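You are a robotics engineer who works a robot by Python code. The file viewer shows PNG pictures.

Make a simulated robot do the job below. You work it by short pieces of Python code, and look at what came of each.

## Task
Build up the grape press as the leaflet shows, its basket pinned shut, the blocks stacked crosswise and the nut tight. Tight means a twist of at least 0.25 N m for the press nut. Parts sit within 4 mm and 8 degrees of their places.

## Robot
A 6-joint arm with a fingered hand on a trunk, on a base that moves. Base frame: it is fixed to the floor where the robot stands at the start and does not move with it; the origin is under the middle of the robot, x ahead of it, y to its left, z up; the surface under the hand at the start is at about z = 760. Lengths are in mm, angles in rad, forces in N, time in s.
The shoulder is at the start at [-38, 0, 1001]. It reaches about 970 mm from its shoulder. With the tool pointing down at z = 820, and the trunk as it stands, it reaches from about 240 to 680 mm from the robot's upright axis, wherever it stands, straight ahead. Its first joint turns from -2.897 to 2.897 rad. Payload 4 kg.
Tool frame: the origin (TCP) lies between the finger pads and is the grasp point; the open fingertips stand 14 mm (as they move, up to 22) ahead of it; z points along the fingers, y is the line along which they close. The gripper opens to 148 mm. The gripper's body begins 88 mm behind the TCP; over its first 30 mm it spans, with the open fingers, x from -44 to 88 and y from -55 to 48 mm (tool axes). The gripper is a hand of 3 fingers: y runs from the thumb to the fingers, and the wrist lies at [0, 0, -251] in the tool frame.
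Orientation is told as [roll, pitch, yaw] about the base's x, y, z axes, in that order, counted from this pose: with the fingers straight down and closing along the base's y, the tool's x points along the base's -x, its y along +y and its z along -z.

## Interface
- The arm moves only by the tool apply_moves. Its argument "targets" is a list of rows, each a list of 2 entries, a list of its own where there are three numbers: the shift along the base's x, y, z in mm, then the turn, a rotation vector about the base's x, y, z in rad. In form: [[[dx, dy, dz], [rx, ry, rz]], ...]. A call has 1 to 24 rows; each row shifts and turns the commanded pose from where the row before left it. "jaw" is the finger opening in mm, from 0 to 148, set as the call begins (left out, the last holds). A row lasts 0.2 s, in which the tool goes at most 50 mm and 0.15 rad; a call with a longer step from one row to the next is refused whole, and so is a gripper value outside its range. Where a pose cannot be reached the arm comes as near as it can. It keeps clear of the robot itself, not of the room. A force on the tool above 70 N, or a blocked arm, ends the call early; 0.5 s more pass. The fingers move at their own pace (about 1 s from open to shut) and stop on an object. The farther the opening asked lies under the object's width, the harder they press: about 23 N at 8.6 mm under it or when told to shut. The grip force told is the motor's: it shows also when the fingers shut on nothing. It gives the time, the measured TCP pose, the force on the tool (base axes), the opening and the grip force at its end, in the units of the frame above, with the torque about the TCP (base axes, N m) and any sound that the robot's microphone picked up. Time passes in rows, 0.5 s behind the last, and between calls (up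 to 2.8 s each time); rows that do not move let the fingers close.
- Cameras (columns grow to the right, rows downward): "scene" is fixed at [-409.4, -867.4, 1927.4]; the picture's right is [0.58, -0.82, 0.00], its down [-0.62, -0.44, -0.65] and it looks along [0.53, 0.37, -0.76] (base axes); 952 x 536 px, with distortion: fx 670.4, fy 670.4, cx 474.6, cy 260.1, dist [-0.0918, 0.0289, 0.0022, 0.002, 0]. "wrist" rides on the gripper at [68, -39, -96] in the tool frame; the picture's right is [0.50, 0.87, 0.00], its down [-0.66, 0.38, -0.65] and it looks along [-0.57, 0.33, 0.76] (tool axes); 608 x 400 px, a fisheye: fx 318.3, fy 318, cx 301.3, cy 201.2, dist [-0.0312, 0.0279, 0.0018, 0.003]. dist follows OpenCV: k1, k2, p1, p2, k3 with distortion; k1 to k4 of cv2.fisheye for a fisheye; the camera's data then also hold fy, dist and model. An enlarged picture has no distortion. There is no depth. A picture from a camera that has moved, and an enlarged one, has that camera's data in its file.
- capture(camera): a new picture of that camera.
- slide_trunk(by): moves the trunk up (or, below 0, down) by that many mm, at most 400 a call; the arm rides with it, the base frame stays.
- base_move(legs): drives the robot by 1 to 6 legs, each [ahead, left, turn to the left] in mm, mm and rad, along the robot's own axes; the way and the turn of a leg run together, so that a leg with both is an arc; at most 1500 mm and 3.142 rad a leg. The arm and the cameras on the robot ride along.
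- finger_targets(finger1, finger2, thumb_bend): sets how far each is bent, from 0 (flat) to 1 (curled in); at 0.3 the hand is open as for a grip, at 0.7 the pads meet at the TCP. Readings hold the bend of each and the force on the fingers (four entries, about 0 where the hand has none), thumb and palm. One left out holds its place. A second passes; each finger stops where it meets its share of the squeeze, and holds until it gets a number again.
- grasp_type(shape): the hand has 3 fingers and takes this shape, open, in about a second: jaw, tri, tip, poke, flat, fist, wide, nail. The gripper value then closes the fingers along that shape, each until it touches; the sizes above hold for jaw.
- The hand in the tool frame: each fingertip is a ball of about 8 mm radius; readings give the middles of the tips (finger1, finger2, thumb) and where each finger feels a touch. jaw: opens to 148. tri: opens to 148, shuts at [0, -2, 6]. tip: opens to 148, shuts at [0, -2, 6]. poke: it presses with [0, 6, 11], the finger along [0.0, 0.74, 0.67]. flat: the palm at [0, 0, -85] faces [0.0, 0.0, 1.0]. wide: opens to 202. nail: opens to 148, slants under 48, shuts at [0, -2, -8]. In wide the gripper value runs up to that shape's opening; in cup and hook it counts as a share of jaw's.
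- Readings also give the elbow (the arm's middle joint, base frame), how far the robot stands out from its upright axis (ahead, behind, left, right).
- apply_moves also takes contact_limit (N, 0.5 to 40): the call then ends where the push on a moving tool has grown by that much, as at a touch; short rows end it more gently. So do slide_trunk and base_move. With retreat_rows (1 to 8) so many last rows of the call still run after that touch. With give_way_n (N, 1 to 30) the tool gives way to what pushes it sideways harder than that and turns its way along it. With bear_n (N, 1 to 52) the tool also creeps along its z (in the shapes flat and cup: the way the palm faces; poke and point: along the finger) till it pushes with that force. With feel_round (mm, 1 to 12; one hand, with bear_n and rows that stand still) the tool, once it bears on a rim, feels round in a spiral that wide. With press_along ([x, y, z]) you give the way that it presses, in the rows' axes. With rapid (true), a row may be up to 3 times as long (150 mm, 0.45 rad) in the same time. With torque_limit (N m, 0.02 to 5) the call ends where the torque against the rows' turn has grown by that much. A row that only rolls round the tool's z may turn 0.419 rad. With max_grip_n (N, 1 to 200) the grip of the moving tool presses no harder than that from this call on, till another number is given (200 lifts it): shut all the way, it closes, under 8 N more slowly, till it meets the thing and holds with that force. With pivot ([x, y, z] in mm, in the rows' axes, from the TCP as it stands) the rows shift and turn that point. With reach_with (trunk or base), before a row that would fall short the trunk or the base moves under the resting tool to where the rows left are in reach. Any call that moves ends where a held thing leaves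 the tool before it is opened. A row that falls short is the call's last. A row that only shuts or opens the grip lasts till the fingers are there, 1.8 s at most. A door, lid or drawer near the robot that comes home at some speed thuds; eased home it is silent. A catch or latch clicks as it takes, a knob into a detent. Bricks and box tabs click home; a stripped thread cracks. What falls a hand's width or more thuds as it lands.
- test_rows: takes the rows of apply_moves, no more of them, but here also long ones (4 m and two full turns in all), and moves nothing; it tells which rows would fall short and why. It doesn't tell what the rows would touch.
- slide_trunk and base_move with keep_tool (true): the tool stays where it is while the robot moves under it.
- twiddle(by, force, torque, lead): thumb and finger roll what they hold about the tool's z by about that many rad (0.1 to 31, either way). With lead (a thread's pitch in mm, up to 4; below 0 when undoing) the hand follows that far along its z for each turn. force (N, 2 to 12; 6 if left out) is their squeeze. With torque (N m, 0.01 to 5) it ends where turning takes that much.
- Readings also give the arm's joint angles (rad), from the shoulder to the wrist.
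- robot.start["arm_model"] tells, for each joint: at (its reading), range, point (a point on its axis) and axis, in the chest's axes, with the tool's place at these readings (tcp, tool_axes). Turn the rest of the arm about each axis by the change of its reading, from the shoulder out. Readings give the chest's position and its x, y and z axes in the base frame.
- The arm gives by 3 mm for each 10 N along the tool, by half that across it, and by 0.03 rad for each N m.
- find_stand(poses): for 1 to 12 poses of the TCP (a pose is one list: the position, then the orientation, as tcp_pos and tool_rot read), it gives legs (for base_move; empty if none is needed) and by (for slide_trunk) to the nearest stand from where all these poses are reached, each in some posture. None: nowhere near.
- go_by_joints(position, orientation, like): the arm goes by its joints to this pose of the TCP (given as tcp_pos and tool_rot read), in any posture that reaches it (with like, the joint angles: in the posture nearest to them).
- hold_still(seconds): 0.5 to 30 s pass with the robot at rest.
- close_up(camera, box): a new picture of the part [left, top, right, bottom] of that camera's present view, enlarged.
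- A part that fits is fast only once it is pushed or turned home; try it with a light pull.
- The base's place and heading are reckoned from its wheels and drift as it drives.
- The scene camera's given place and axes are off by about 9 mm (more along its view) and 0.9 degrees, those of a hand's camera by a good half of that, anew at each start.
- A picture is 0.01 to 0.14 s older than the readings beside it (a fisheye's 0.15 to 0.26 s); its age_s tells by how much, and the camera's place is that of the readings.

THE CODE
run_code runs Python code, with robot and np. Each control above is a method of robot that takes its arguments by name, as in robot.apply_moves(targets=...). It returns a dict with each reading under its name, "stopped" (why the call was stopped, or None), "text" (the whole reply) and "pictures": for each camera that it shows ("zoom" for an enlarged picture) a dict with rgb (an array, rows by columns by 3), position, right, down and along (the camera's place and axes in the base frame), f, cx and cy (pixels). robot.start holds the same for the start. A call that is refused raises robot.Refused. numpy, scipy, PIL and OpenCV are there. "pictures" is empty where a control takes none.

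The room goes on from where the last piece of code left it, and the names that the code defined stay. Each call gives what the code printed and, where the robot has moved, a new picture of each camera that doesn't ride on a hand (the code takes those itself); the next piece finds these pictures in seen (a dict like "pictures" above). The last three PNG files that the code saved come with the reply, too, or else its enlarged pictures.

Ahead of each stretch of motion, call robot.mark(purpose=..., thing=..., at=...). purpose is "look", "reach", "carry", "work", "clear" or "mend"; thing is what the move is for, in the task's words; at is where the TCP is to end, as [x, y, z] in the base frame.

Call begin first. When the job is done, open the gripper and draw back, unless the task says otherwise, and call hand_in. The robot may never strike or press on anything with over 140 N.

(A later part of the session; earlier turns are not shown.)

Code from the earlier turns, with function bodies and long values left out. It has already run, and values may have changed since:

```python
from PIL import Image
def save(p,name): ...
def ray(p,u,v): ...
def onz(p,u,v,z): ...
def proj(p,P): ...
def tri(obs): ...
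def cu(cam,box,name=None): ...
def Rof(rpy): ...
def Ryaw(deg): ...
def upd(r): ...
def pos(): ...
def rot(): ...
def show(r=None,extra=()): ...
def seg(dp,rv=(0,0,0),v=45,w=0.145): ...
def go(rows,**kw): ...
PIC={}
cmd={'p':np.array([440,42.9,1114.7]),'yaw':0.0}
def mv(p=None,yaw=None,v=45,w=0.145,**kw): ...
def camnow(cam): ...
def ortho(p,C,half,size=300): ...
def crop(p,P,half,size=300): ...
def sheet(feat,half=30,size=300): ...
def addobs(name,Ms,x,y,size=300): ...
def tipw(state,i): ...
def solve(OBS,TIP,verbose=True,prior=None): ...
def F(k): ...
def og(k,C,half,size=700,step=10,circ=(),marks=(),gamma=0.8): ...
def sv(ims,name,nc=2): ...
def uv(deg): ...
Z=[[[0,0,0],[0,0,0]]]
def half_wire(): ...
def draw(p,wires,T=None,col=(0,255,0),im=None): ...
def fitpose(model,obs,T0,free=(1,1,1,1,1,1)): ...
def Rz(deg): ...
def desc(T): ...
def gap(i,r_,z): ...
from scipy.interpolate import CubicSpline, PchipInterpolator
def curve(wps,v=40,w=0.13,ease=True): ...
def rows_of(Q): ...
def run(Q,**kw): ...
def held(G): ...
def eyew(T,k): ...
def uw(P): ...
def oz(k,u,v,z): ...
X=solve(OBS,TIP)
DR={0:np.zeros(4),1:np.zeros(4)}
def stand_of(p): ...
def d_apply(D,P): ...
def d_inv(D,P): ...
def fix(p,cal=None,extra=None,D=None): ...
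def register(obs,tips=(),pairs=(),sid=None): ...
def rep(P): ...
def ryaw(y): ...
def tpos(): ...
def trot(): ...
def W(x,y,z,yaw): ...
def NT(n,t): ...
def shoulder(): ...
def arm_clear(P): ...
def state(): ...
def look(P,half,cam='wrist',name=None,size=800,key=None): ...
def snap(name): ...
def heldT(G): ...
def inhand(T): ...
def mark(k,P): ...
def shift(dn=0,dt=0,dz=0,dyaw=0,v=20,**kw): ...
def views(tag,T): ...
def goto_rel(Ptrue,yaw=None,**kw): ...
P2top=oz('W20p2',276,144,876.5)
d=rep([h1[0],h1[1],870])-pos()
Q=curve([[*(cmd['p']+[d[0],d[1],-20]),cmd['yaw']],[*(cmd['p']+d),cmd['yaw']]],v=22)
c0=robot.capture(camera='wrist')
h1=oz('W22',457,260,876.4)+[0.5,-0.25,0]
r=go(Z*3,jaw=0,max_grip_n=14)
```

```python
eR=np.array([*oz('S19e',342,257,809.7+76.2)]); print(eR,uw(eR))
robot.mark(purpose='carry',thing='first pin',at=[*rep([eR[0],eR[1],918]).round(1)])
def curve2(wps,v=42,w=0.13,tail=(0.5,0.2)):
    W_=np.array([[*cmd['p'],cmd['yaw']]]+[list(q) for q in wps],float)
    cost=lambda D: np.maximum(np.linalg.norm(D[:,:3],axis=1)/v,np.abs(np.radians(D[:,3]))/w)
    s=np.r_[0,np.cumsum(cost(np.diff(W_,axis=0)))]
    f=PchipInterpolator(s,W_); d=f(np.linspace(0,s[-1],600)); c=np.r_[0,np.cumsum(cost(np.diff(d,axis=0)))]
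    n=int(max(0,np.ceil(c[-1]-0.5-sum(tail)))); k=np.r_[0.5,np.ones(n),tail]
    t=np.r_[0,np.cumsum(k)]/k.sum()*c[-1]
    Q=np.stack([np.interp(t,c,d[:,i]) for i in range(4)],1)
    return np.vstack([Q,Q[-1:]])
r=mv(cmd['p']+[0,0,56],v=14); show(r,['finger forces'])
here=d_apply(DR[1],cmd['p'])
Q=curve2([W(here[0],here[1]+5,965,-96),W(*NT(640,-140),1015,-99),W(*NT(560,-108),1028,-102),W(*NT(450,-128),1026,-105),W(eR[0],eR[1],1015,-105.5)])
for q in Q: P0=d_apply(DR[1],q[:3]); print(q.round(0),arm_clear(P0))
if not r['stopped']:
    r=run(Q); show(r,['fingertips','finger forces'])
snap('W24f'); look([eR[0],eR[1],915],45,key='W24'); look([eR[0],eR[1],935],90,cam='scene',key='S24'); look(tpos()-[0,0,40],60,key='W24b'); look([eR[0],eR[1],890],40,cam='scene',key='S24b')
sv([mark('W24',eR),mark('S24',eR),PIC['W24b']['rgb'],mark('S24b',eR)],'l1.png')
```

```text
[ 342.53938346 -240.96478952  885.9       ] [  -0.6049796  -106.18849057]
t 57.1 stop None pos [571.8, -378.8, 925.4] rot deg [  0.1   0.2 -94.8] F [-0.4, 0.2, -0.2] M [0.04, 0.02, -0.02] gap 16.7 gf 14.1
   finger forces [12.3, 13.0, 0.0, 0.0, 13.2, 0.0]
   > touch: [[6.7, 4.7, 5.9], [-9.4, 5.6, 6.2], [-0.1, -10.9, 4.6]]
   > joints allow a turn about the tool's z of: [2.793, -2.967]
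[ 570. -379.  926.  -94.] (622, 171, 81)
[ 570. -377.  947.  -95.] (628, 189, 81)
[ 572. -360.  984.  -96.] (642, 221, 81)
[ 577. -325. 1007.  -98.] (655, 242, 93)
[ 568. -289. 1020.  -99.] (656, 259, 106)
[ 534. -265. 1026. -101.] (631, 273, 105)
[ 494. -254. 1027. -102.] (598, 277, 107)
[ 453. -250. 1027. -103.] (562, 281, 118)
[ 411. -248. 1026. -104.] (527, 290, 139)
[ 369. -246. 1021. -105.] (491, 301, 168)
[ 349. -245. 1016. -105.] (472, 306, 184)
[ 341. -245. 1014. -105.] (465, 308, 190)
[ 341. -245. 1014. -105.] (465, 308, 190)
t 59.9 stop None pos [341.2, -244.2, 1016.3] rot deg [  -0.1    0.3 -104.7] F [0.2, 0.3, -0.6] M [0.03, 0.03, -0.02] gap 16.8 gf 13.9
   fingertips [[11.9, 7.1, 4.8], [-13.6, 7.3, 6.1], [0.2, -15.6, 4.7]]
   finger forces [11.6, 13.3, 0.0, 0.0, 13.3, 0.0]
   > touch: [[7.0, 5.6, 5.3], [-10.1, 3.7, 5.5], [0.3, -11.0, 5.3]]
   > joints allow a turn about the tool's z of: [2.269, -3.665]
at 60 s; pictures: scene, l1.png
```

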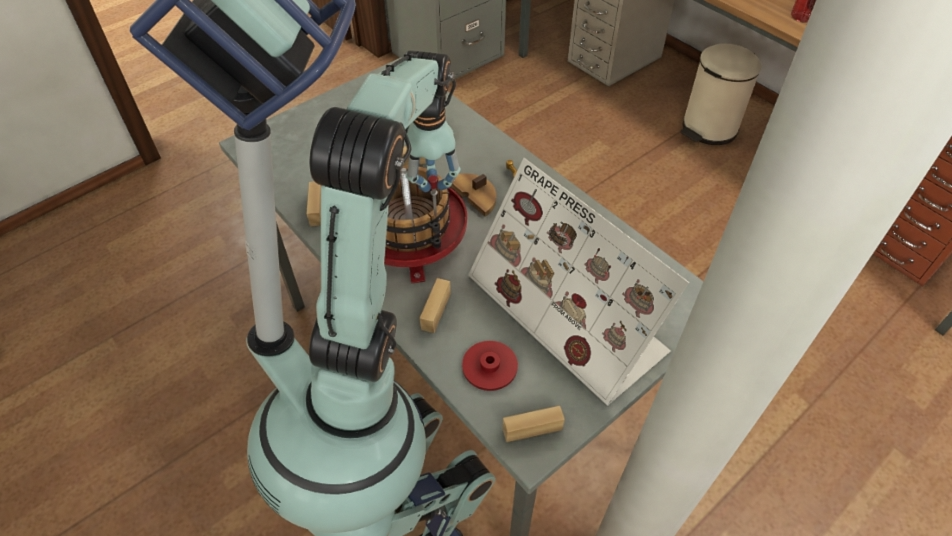

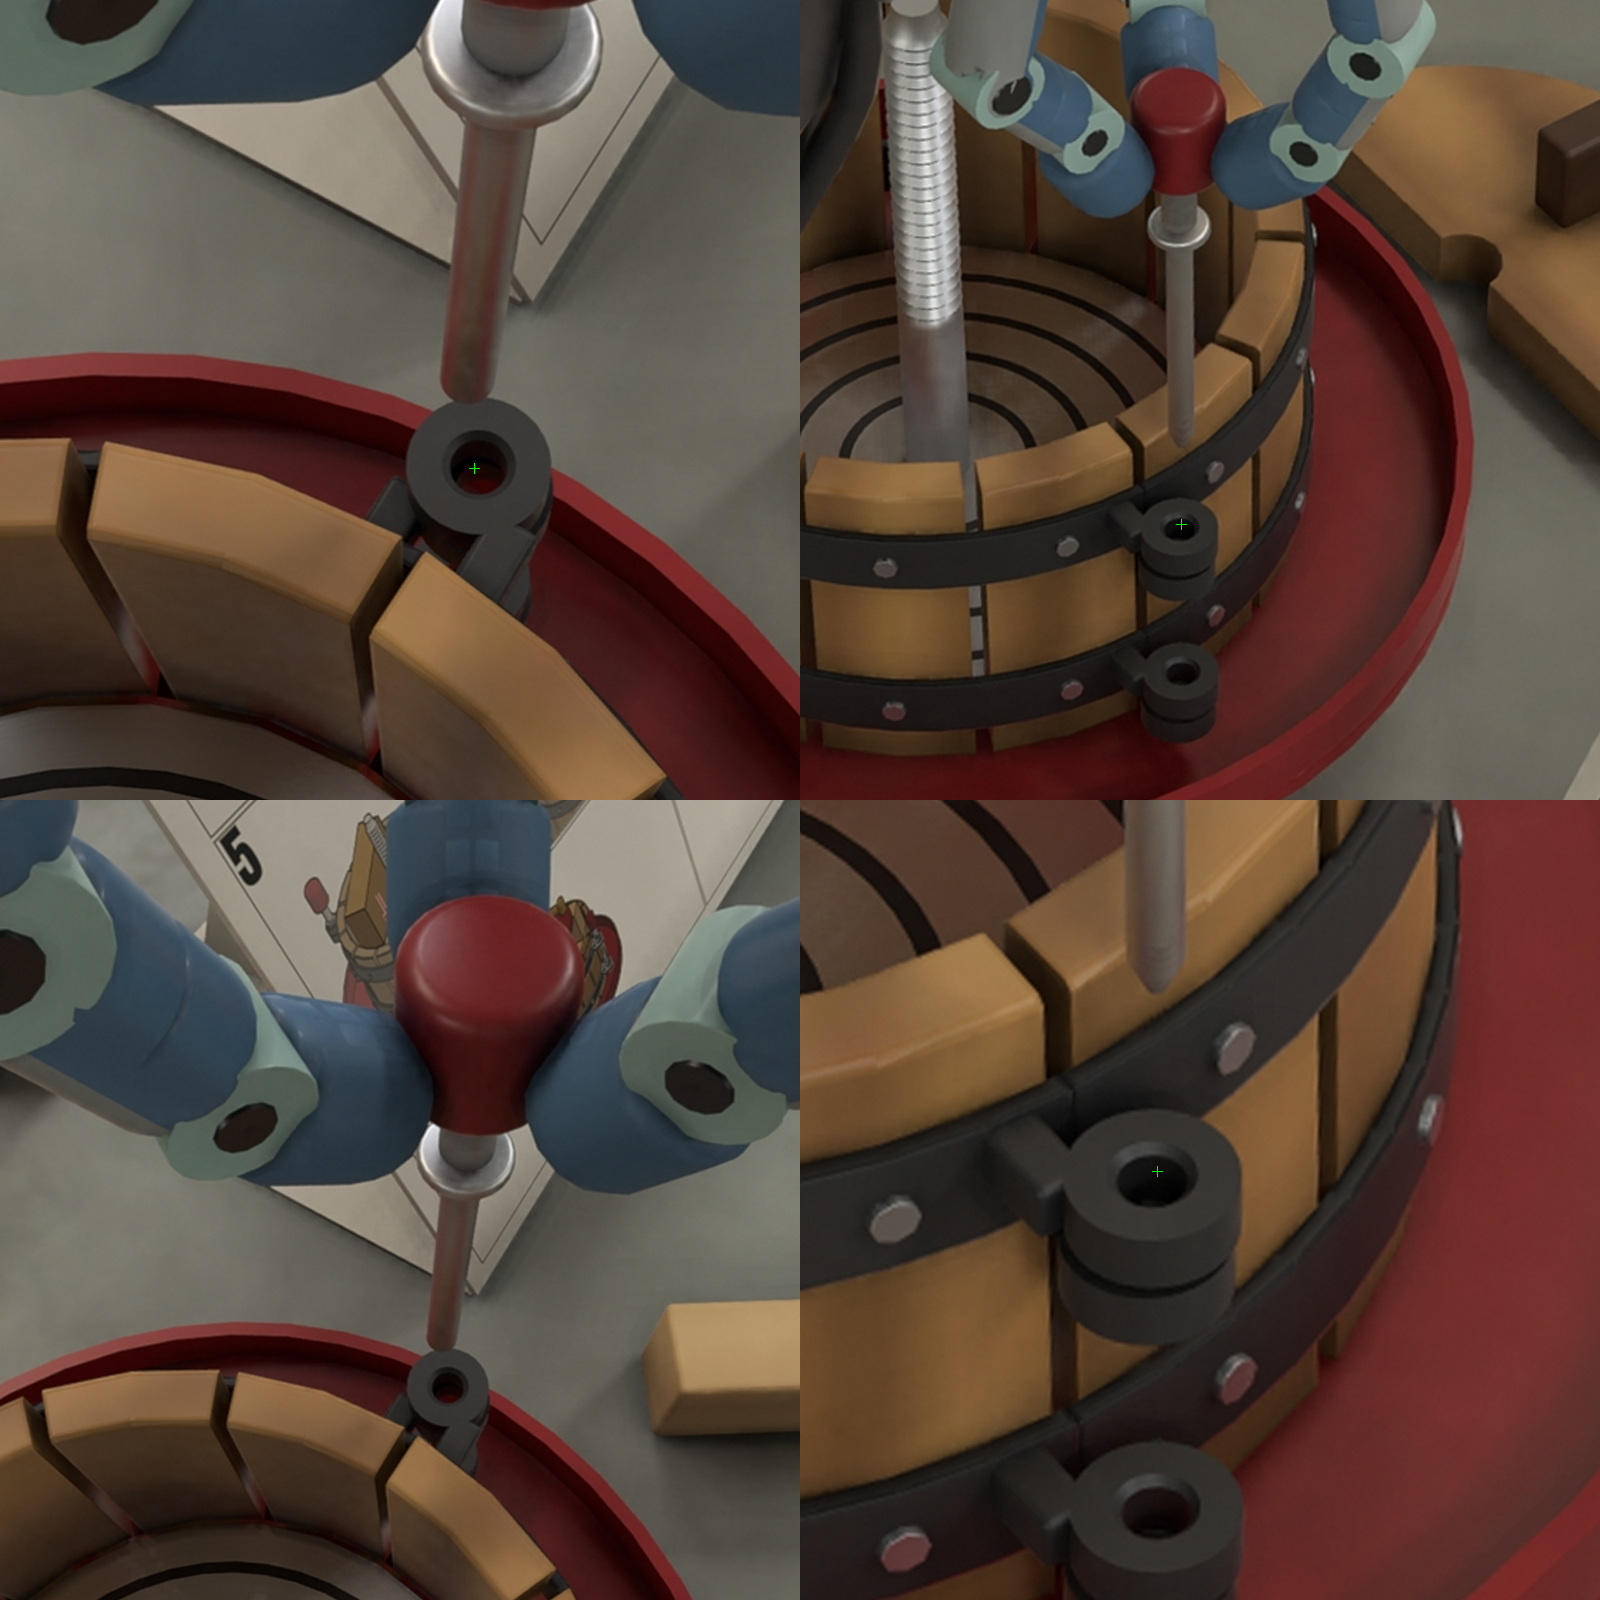

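```python
def plane(k,a_,b_):
    o,d1=ray(F(k),*a_); _,d2=ray(F(k),*b_); n=np.cross(d1,d2); n/=np.linalg.norm(n); return n,n@o
def axis_at(pl1,pl2,z):
    A=np.array([pl1[0][:2],pl2[0][:2]]); b_=np.array([pl1[1]-pl1[0][2]*z,pl2[1]-pl2[0][2]*z]); return np.r_[np.linalg.solve(A,b_),z]
def T3(*o): 
    P,e=tri([(F(k),x,y) for k,x,y in o]); return P,e
E,e=T3(('W24',479,462),('S24b',355,375)); print('eye',E,e)
print('collar',T3(('W24',513,45),('S24',379,226))); print('top',T3(('W24b',489,152),('S24',377,90))); print('tip',T3(('W24',466,390),('S24b',357,187)))
pw=plane('W24',(501,130),(468,380)); pS=plane('S24',(379,255),(382,430))
for z in (1020,985,918,886): print(axis_at(pw,pS,z).round(2))
print('tcp',tpos())
```

```text
eye [ 341.9127513  -241.58462575  886.47967936] [0.3, 0.3]
collar (array([ 342.27040733, -241.73866233,  982.46016705]), [0.4, 0.4])
top (array([ 341.7317752 , -241.96945214, 1023.56050825]), [0.5, 0.5])
tip (array([ 343.86095958, -240.65579121,  911.46583846]), [0.5, 0.5])
[ 341.73 -241.28 1020.  ]
[ 342.49 -240.91  985.  ]
[ 343.95 -240.2   918.  ]
[ 344.64 -239.86  886.  ]
tcp [ 343.13851101 -240.33357354 1016.91798795]
at 60 s; pictures: none, as the robot has not moved
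```

```python
cmd['tilt']=np.zeros(3)
def step(dp,rv=(0,0,0),v=20,zero=0,**kw):
    rows=seg(dp,rv,v)+Z*zero; p0=pos().copy(); c0=cmd['p'].copy()
    r=go(rows,**kw)
    if r['stopped']:
        dp=np.array(dp,float); L=np.linalg.norm(dp); f=np.clip((pos()-p0)@dp/L**2,0,1) if L>0 else 1
    else: f=1
    cmd['p']=c0+f*np.array(dp,float); cmd['tilt']=cmd['tilt']+f*np.array([rv[0],rv[1],0]); cmd['yaw']+=f*np.degrees(rv[2])
    return r
robot.mark(purpose='work',thing='first pin',at=[*(cmd['p']+[0,0,-94]).round(1)])
r=step([0,0,-20],[-0.011,0.020,0],v=7,zero=1); show(r)
look([eR[0],eR[1],900],30,key='W25'); look([eR[0],eR[1],895],30,cam='scene',key='S25')
sv([PIC['W25']['rgb'],PIC['S25']['rgb']],'l1.png')
```

```text
t 61.1 stop None pos [341.1, -244.4, 994.9] rot deg [  -0.9   -0.6 -105.2] F [-0.1, 0.0, -0.5] M [0.04, 0.0, 0.01] gap 16.8 gf 14.1
   > touch: [[6.8, 5.6, 6.8], [-10.8, 4.1, 6.1], [0.2, -10.5, 4.9]]
   > joints allow a turn about the tool's z of: [2.269, -3.665]
at 61 s; pictures: scene, l1.png
```

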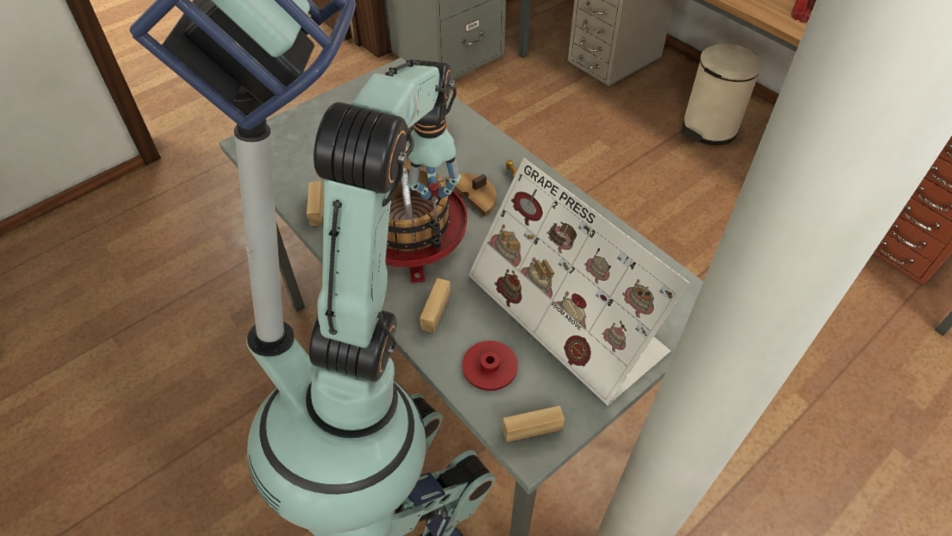

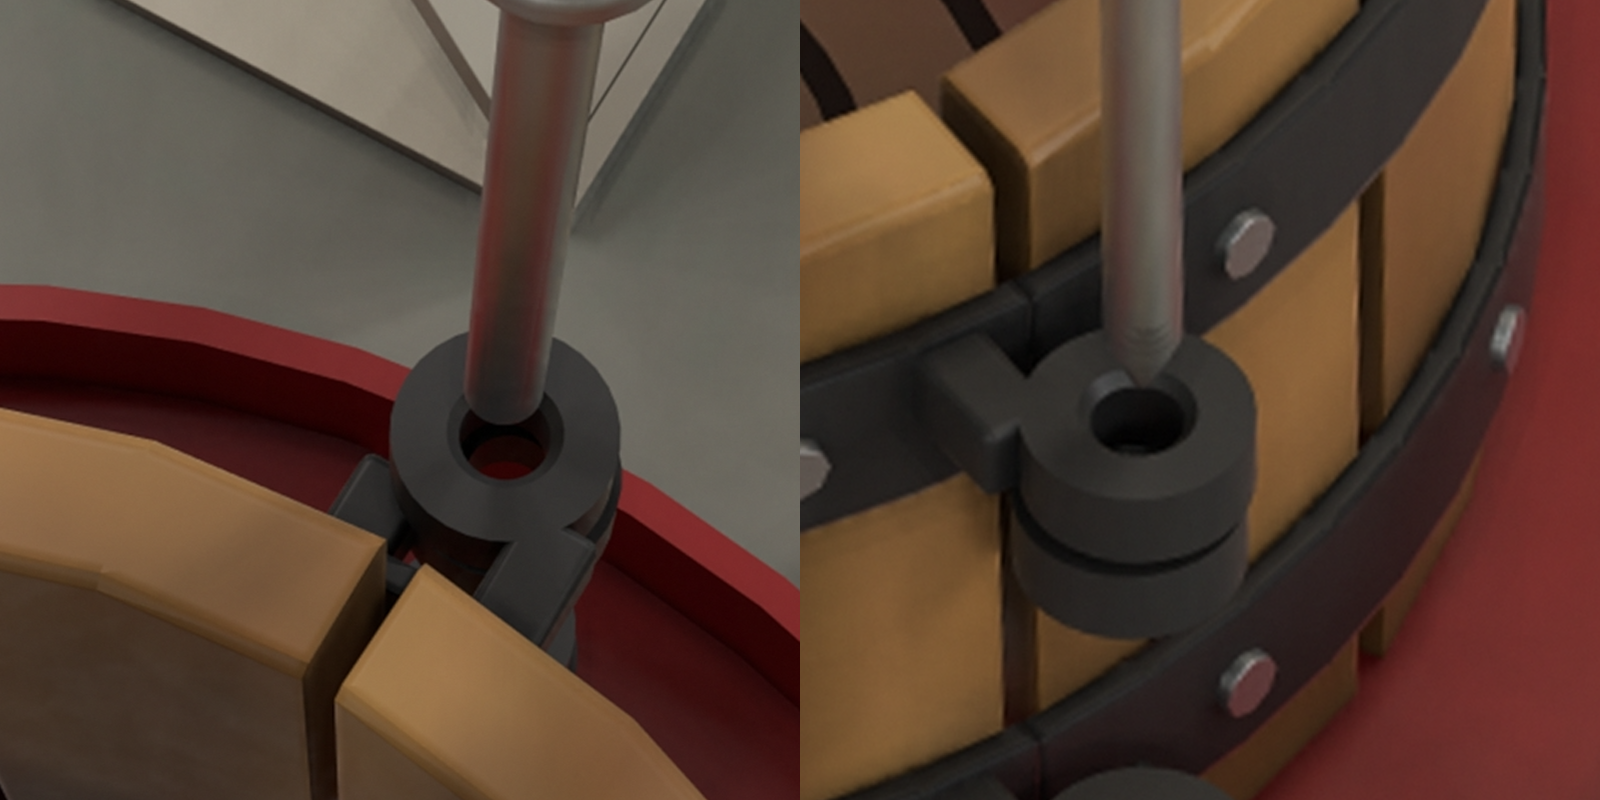

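```python
r=step([0,0,-74],v=5,contact_limit=6); show(r,['fingertips']); print(tpos())
look([eR[0],eR[1],865],65,cam='scene',key='S26'); look([eR[0],eR[1],895],40,key='W26')
sv([PIC['W26']['rgb'],PIC['S26']['rgb']],'l1.png')
```

```text
t 64.6 stop None pos [342.1, -243.6, 920.9] rot deg [  -1.    -0.6 -105.2] F [-1.4, 0.2, 2.2] M [0.02, 0.04, -0.02] gap 16.8 gf 14.4
   fingertips [[11.9, 7.1, 4.8], [-13.8, 8.2, 5.9], [0.2, -15.6, 4.7]]
   > touch: [[6.4, 5.6, 5.2], [-9.6, 4.3, 5.3], [-0.1, -10.2, 4.8]]
   > joints allow a turn about the tool's z of: [2.269, -3.665]
[ 344.04397916 -239.74185787  921.51798795]
at 65 s; pictures: scene, l1.png
```

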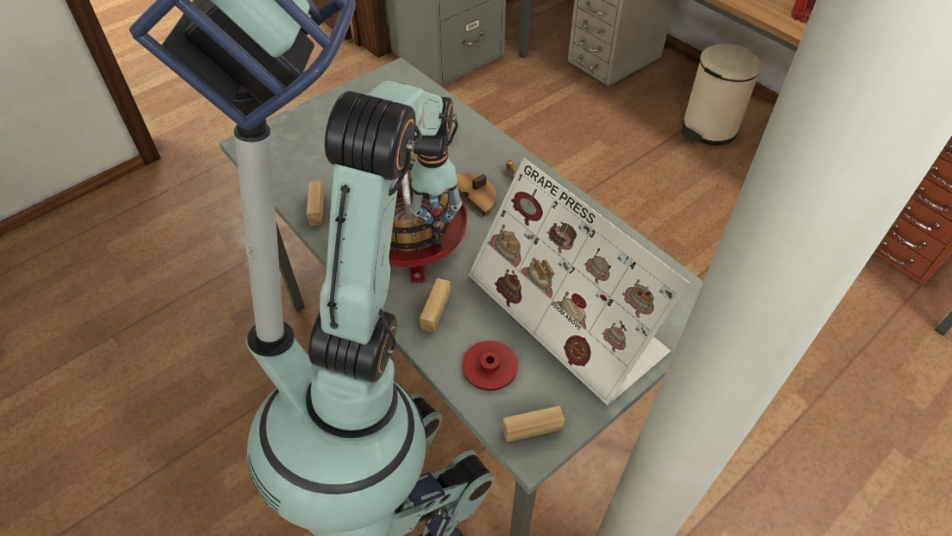

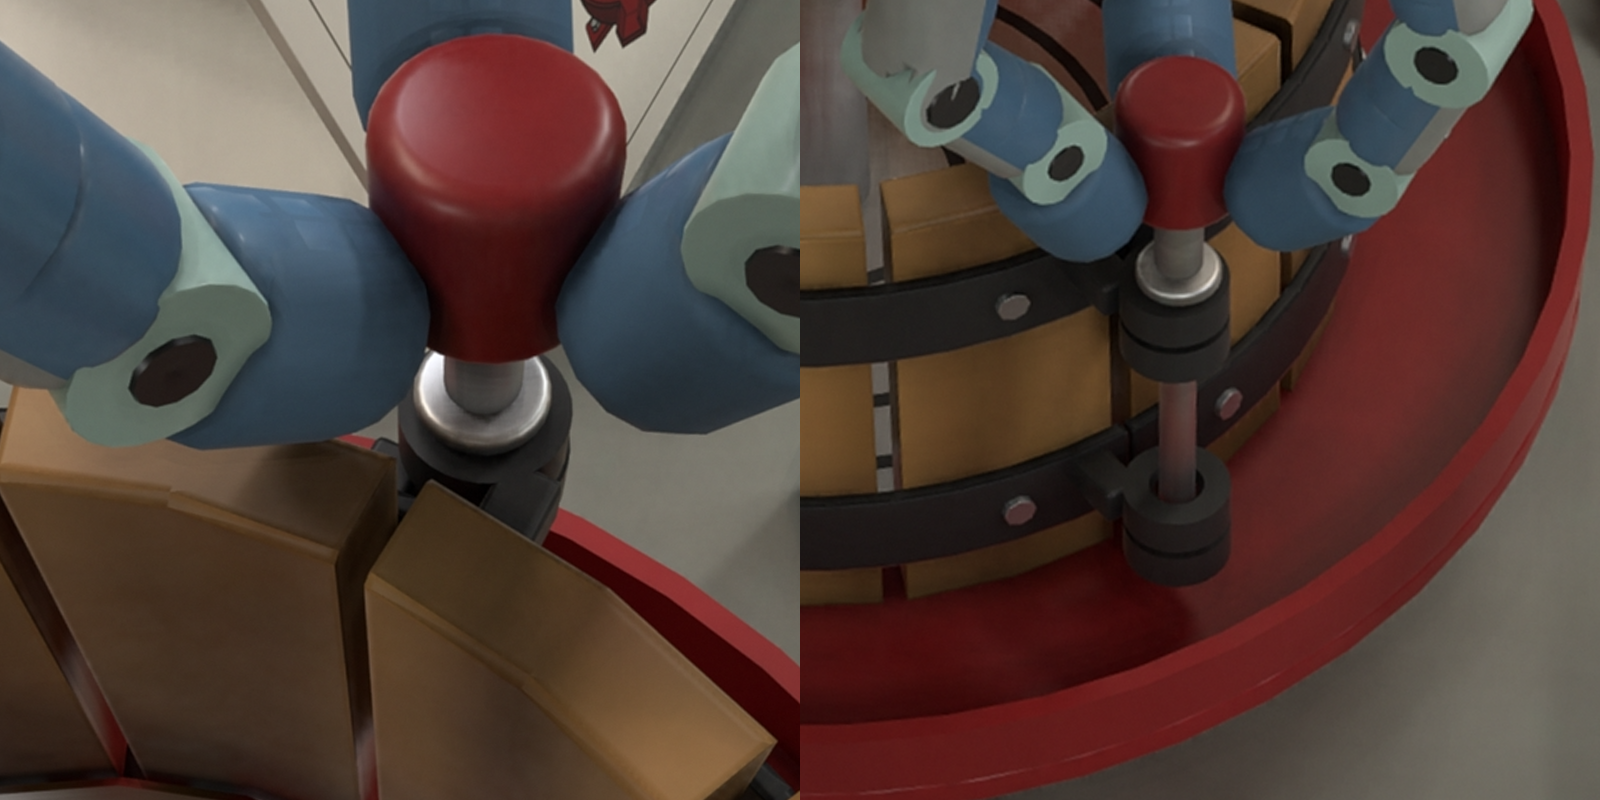

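```python
r=step([0,0,-2.5],v=1.3,contact_limit=8); show(r,['fingertips']); print(tpos())
look([eR[0],eR[1],865],65,cam='scene',key='S27')
save(PIC['S27'],'l1.png')
```

```text
t 65.3 stop None pos [342.4, -243.4, 920.4] rot deg [  -0.9   -0.6 -105.2] F [-0.9, 0.7, 8.6] M [-0.02, 0.02, 0.04] gap 17.1 gf 14.1
   fingertips [[11.9, 7.1, 4.8], [-13.8, 8.2, 5.9], [0.2, -15.6, 4.7]]
   > touch: [[7.1, 4.4, 4.7], [-10.1, 4.1, 5.0], [-0.3, -12.0, 4.9]]
   > joints allow a turn about the tool's z of: [2.269, -3.665]
[ 344.34580187 -239.54461931  921.01798795]
at 65 s; pictures: scene, l1.png
```

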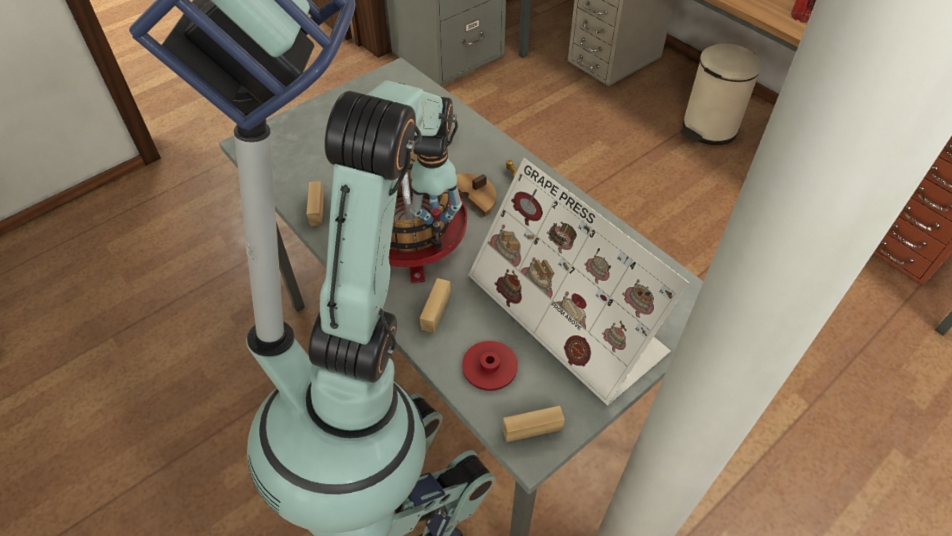

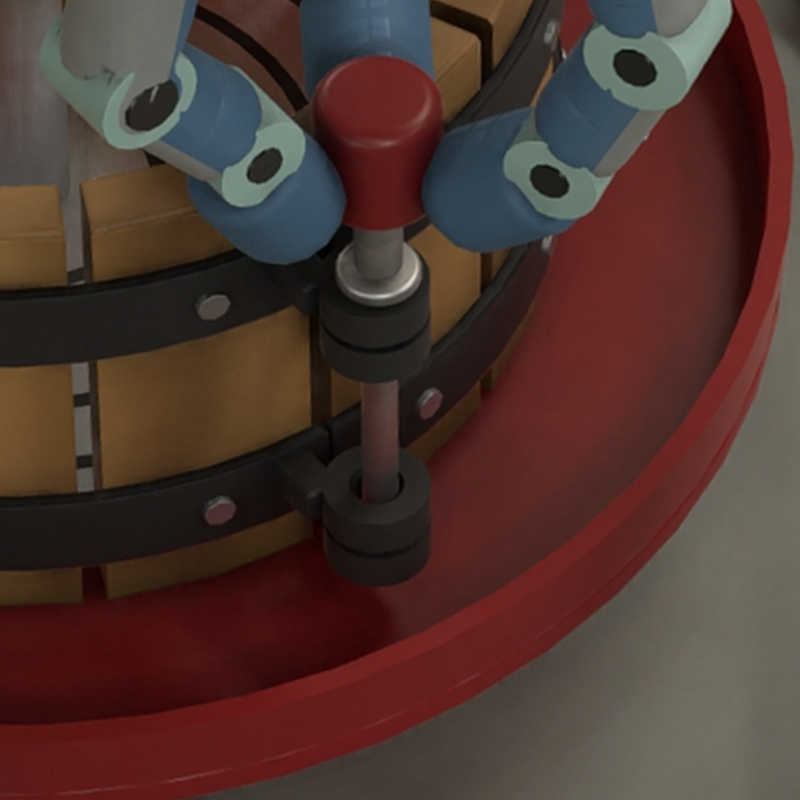

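```python
def run(Q,untilt=False,**kw):
    rows=rows_of(Q)
    if untilt:
        n=len(rows); k0=min(2,n-1); k1=max(k0+1,n-2)
        # the tilt is kept in the tool's own heading
        for i in range(k0,k1):
            tl=Rz(Q[i,3]-Q[0,3])@cmd['tilt']; rows[i][1]=(np.array(rows[i][1])-tl/(k1-k0)).tolist()
        cmd['tilt']=np.zeros(3)
    else: cmd['tilt']=Rz(Q[-1,3]-Q[0,3])@cmd['tilt']
    r=go(rows,**kw); cmd['p']=Q[-1,:3].copy(); cmd['yaw']=Q[-1,3]
    if r['stopped']:
        cmd['p']=pos(); y=np.degrees(r['tool_rot'][2]); cmd['yaw']=y+360*round((cmd['yaw']-y)/360)
    return r
robot.mark(purpose='clear',thing='first pin',at=[*(cmd['p']+[0,0,50]).round(1)])
r=step([0,0,2],jaw=42,zero=2); show(r,['fingertips'])
p2=np.array([558.7,-424.3,876.5]); here=d_apply(DR[1],cmd['p'])
robot.mark(purpose='reach',thing='second pin',at=[*rep([p2[0],p2[1],870]).round(1)])
Q=curve2([W(here[0],here[1],960,-105.5),W(*NT(450,-122),992,-105),W(*NT(565,-108),985,-105),W(*NT(655,-160),950,-105),W(*NT(660,-225),925,-105),W(p2[0],p2[1],905,-105)])
for q in Q: P0=d_apply(DR[1],q[:3]); print(q.round(0),arm_clear(P0))
r=run(Q,untilt=True); show(r)
look([p2[0],p2[1],860],40,key='W28'); Image.fromarray(mark('W28',p2)).save('l1.png')
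```

```text
t 66.3 stop None pos [341.9, -244.5, 919.4] rot deg [  -0.9   -0.6 -105.2] F [0.5, 0.2, -0.5] M [0.0, 0.0, 0.0] gap 43.2 gf 0.0
   fingertips [[25.1, 13.7, 6.2], [-24.7, 14.3, 6.1], [0.5, -28.9, 5.8]]
   > mean force: [0.24, 0.12, 0.81]
   > joints allow a turn about the tool's z of: [2.269, -3.665]
[ 341. -245.  920. -105.] (418, 241, 190)
[ 341. -245.  940. -105.] (427, 254, 190)
[ 353. -244.  976. -105.] (454, 273, 181)
[ 390. -241.  991. -104.] (493, 269, 157)
[ 430. -243.  991. -104.] (527, 256, 133)
[ 470. -248.  989. -104.] (560, 245, 115)
[ 510. -256.  985. -104.] (593, 238, 106)
[ 545. -273.  977. -104.] (619, 228, 103)
[ 573. -299.  964. -104.] (638, 212, 103)
[ 587. -333.  949. -104.] (645, 193, 100)
[ 582. -370.  935. -104.] (635, 180, 91)
[ 571. -405.  919. -104.] (622, 166, 89)
[ 562. -421.  909. -104.] (613, 157, 84)
[ 558. -426.  904. -104.] (609, 153, 82)
[ 558. -426.  904. -104.] (609, 153, 82)
t 69.2 stop None pos [557.6, -425.4, 903.9] rot deg [   0.1    0.6 -104.6] F [0.2, 0.0, 0.0] M [0.0, 0.01, 0.01] gap 43.2 gf 0.0
   > joints allow a turn about the tool's z of: [2.793, -3.142]
at 69 s; pictures: scene, l1.png
```

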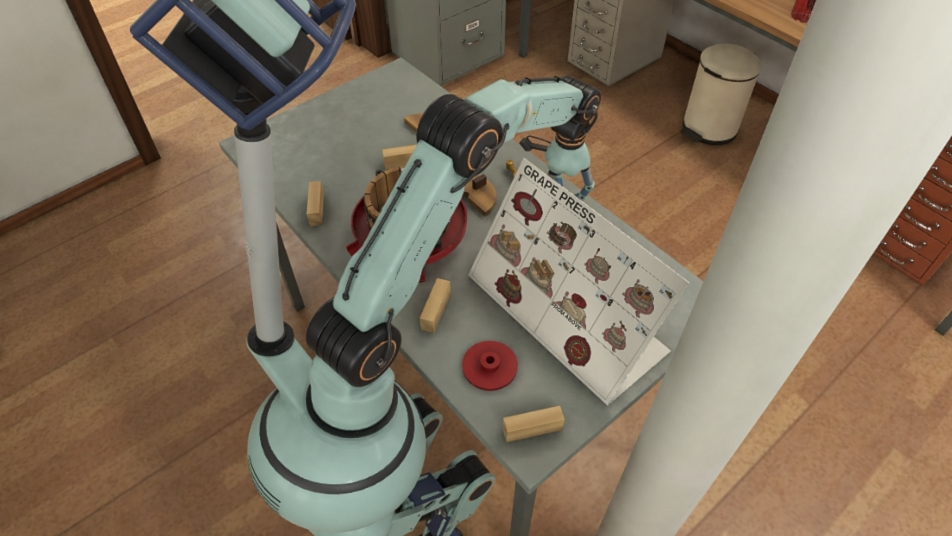

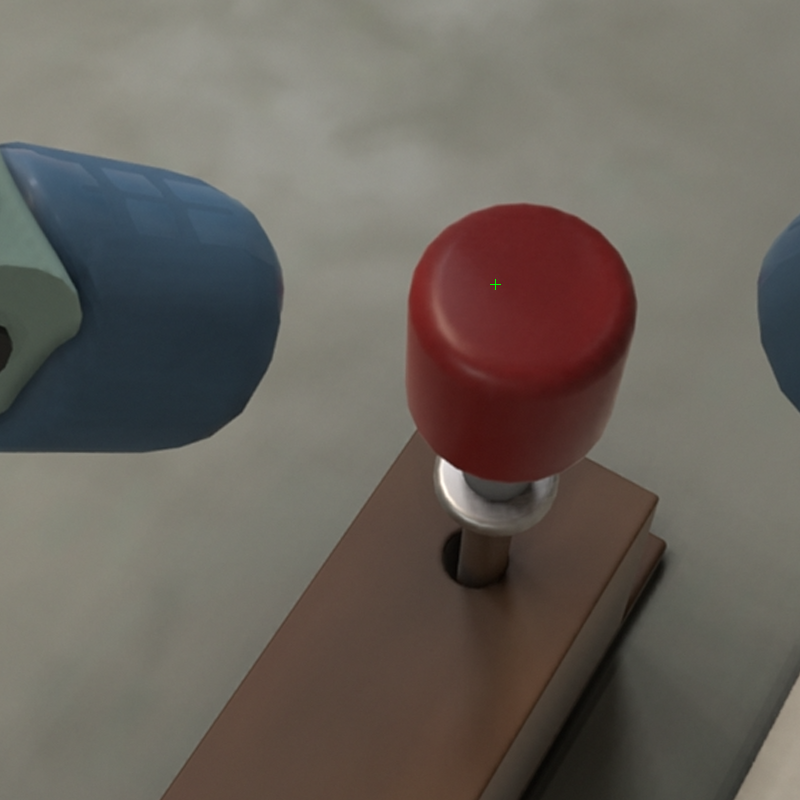

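```python
h2=oz('W28',524,284,876.4)+[0.5,-0.25,0]; print(h2,tpos())
d=rep([h2[0],h2[1],869.5])-pos()
Q=curve2([[*(cmd['p']+[d[0],d[1],-15]),cmd['yaw']],[*(cmd['p']+d),cmd['yaw']]],v=20)
r=run(Q[:-1]); show(r)
r=go(Z*3,jaw=0,max_grip_n=14); show(r,['fingertips','finger forces'])
eL=oz('S20l',289,265,885.9); print(eL,uw(eL))
ok=min(r['finger forces'][i] for i in (0,1,4))>6
if ok:
    robot.mark(purpose='carry',thing='second pin',at=[*rep([eL[0],eL[1],920]).round(1)])
    r=mv(cmd['p']+[0,0,56],v=14); show(r,['finger forces'])
    here=d_apply(DR[1],cmd['p'])
    Q=curve2([W(here[0]+1,here[1]+6,965,-105),W(*NT(648,-160),1012,-105),W(*NT(580,-30),1028,-105),W(*NT(480,60),1026,-105),W(eL[0],eL[1],1012,-105.5)])
    print([arm_clear(d_apply(DR[1],q[:3]))[2] for q in Q])
    if not r['stopped']:
        r=run(Q); show(r,['fingertips','finger forces'])
    snap('W29f'); look([eL[0],eL[1],915],45,key='W29'); look([eL[0],eL[1],935],90,cam='scene',key='S29'); look(tpos()-[0,0,40],60,key='W29b'); look([eL[0],eL[1],880],25,key='W29e')
    sv([mark('W29',eL),mark('S29',eL),PIC['W29b']['rgb'],mark('W29e',eL)],'l1.png')
```

```text
[ 556.7945519  -425.32499242  876.4       ] [ 557.86657436 -423.51178952  904.51798795]
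t 70.3 stop None pos [558.6, -425.6, 869.9] rot deg [  -0.1    0.5 -104.6] F [0.3, -0.2, 0.3] M [-0.01, -0.01, 0.0] gap 43.2 gf 0.1
   > joints allow a turn about the tool's z of: [2.793, -3.142]
t 72.3 stop None pos [558.7, -425.7, 870.0] rot deg [   0.1    0.5 -104.6] F [0.6, 0.1, -0.2] M [-0.05, 0.01, 0.0] gap 18.7 gf 13.9
   fingertips [[14.3, 8.2, 5.8], [-15.2, 7.5, 4.6], [-0.5, -14.1, 5.7]]
   finger forces [11.2, 11.6, 0.0, 0.1, 11.5, 0.0]
   > mean force: [-0.01, 0.0, 0.04]
   > touch: [[8.4, 6.6, 5.1], [-10.2, 6.6, 4.8], [-0.3, -9.4, 5.4]]
   > joints allow a turn about the tool's z of: [2.793, -3.142]
[401.45924629 -34.08738943 885.9       ] [  0.88641408 108.91052071]
t 73.5 stop None pos [557.9, -426.9, 926.8] rot deg [  -0.2    0.1 -104.6] F [-0.3, 0.4, -0.3] M [-0.01, 0.02, 0.02] gap 18.6 gf 14.8
   finger forces [11.3, 11.6, 0.1, 0.0, 11.5, 0.1]
   > touch: [[9.2, 5.8, 4.8], [-9.8, 6.1, 5.2], [-0.5, -9.3, 4.8]]
   > joints allow a turn about the tool's z of: [2.793, -3.142]
[81, 81, 81, 83, 91, 106, 127, 153, 183, 214, 245, 275, 301, 323, 333, 337, 337]
t 76.9 stop None pos [397.0, -37.8, 1010.5] rot deg [  -0.3    0.2 -105.1] F [0.3, 0.5, -0.3] M [0.03, -0.01, -0.03] gap 18.4 gf 14.0
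   fingertips [[12.6, 7.5, 5.4], [-15.2, 8.6, 5.1], [-0.5, -14.1, 5.7]]
   finger forces [12.3, 12.8, 0.0, 0.0, 10.9, 0.0]
   > touch: [[8.3, 6.3, 4.7], [-10.1, 6.3, 5.1], [0.4, -7.9, 4.2]]
   > joints allow a turn about the tool's z of: [1.92, -4.014]
at 77 s; pictures: scene, l1.png
```

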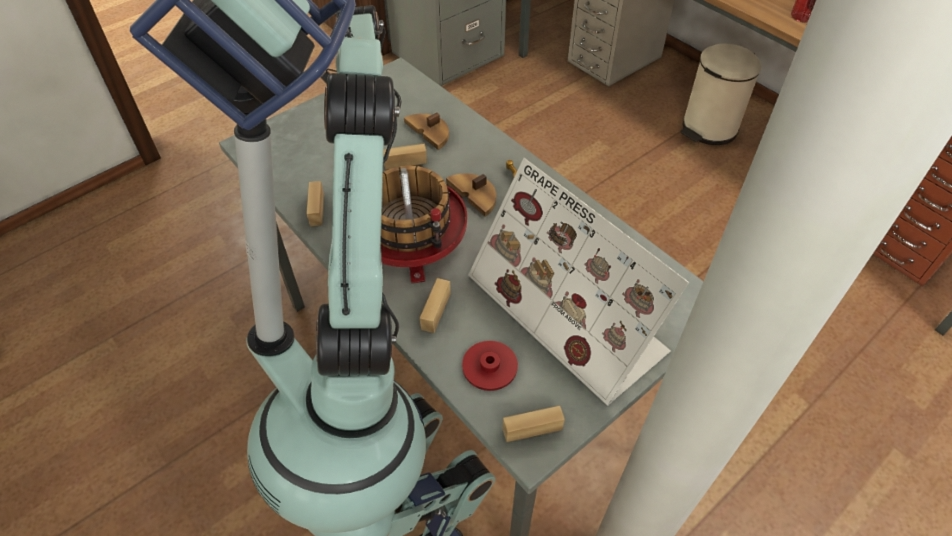

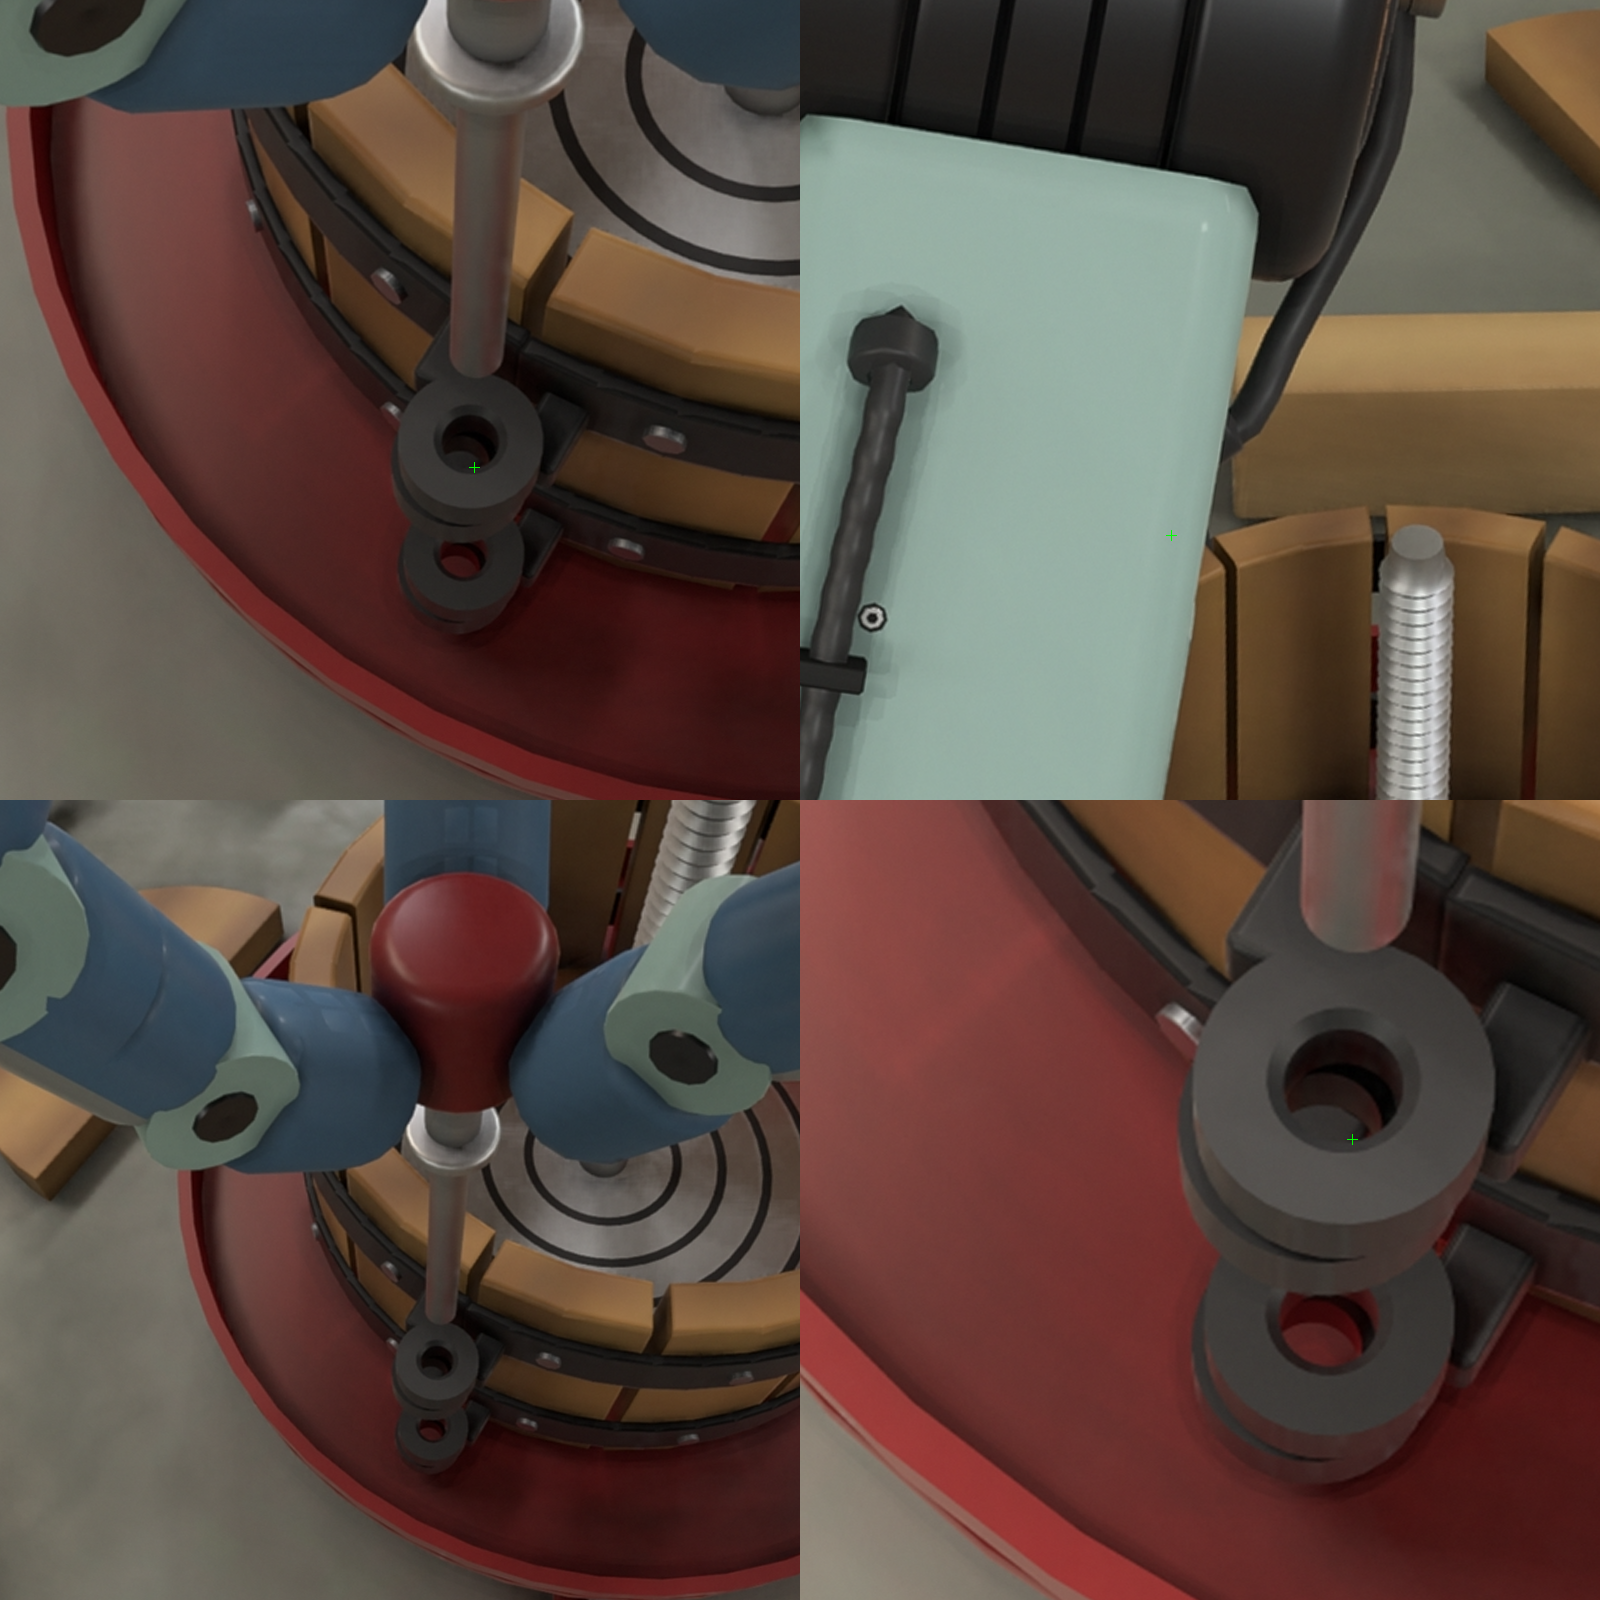

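```python
cb,e=T3(('W24',467,378),('S24b',356,163)); print('cone base below top',1023.56-cb[2],e)
Lcb=1023.56-cb[2]
zt=tpos()[2]+5.8
top=oz('W29b',466,130,zt); col=oz('W29',498,37,zt-41.1); cb=oz('W29',477,351,zt-Lcb); cb2=oz('W29e',556,104,zt-Lcb)
print('tcp',tpos(),'\ntop',top,'\ncol',col,'\ncb',cb,cb2)
for z in (884,886,888): print(z,oz('W29e',543,282,z),oz('W29e',528,515,z-48.5))
print('disc',oz('W29b',603,361,816)-X['disc'])
# same method on pin 1 as a check
zt1=1016.9+6.8; print(oz('W24b',489,152,zt1),oz('W24',513,45,zt1-41.1),oz('W24',467,378,zt1-Lcb),oz('W24',479,462,886))
```

```text
cone base below top 108.598525933357 [0.6, 0.6]
tcp [ 400.83023986  -34.45432635 1011.11798795] 
top [ 403.31165407  -40.50239819 1016.91798795] 
col [403.19467549 -39.84030702 975.81798795] 
cb [403.31139906 -40.29571534 908.31946202] [403.29892209 -39.8326839  908.31946202]
884 [403.05682988 -38.16124391 884.        ] [402.9162062  -37.52049137 835.5       ]
886 [402.92409545 -37.46035184 886.        ] [402.80843225 -36.95064449 837.5       ]
888 [402.79136101 -36.75945976 888.        ] [402.7006583  -36.38079762 839.5       ]
disc [ 1.31406629 -1.84092158 -0.03190442]
[ 342.12677979 -242.19515411 1023.7       ] [ 342.62213495 -241.93727272  982.6       ] [ 344.25362032 -240.96845954  915.10147407] [ 342.20384431 -241.96147633  886.        ]
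at 77 s; pictures: none, as the robot has not moved
```

```python
def tcp_of(k):
    p=PIC[k]; R=Rof(p['state']['tool_rot']); return np.array(p['position'])-R@[68,-39,-96]
for k in ('W24','W28','W29','W29b','W29e','W20','W22'): print(k,tcp_of(k).round(1),PIC[k]['state']['tcp_pos'])
print(cmd)
r=upd(robot.hold_still(seconds=0.5)); show(r,['chest position','robot x, y, heading'])
look([eL[0],eL[1],915],45,key='W30'); look(tpos()-[0,0,40],60,key='W30b'); look([eL[0],eL[1],880],25,key='W30e')
print(tcp_of('W30'))
sv([mark('W30',eL),PIC['W30b']['rgb'],mark('W30e',eL)],'l1.png')
```

```text
W24 [ 340.8 -244.7 1017. ] [341.2, -244.2, 1016.3]
W28 [ 557.7 -426.2  904.1] [557.6, -425.4, 903.9]
W29 [ 396.8  -40.8 1012.5] [397.0, -37.8, 1010.5]
W29b [ 396.8  -40.8 1012.5] [397.0, -37.8, 1010.5]
W29e [ 396.8  -40.8 1012.5] [397.0, -37.8, 1010.5]
W20 [ 571.  -373.2  916.8] [572.0, -373.7, 915.9]
W22 [ 569.2 -382.9  868. ] [568.9, -381.9, 866.7]
{'p': array([ 397.62561267,  -37.4273063 , 1011.38201205]), 'yaw': np.float64(-104.97420434609533), 'tilt': array([0., 0., 0.])}
t 77.4 stop None pos [397.1, -37.8, 1010.5] rot deg [  -0.3    0.2 -105.1] F [0.1, 0.2, -1.3] M [0.01, -0.04, -0.03] gap 18.4 gf 14.1
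   chest position [-54.2, -346.0, 1007.3]
   robot x, y, heading [9.6, -363.6, -0.261]
   > mean force: [0.06, -0.07, -0.86]
   > touch: [[8.4, 5.7, 4.9], [-10.2, 5.1, 5.2], [0.5, -8.1, 5.5]]
[ 397.02597425  -40.82751507 1012.43497108]
at 77 s; pictures: scene, l1.png
```

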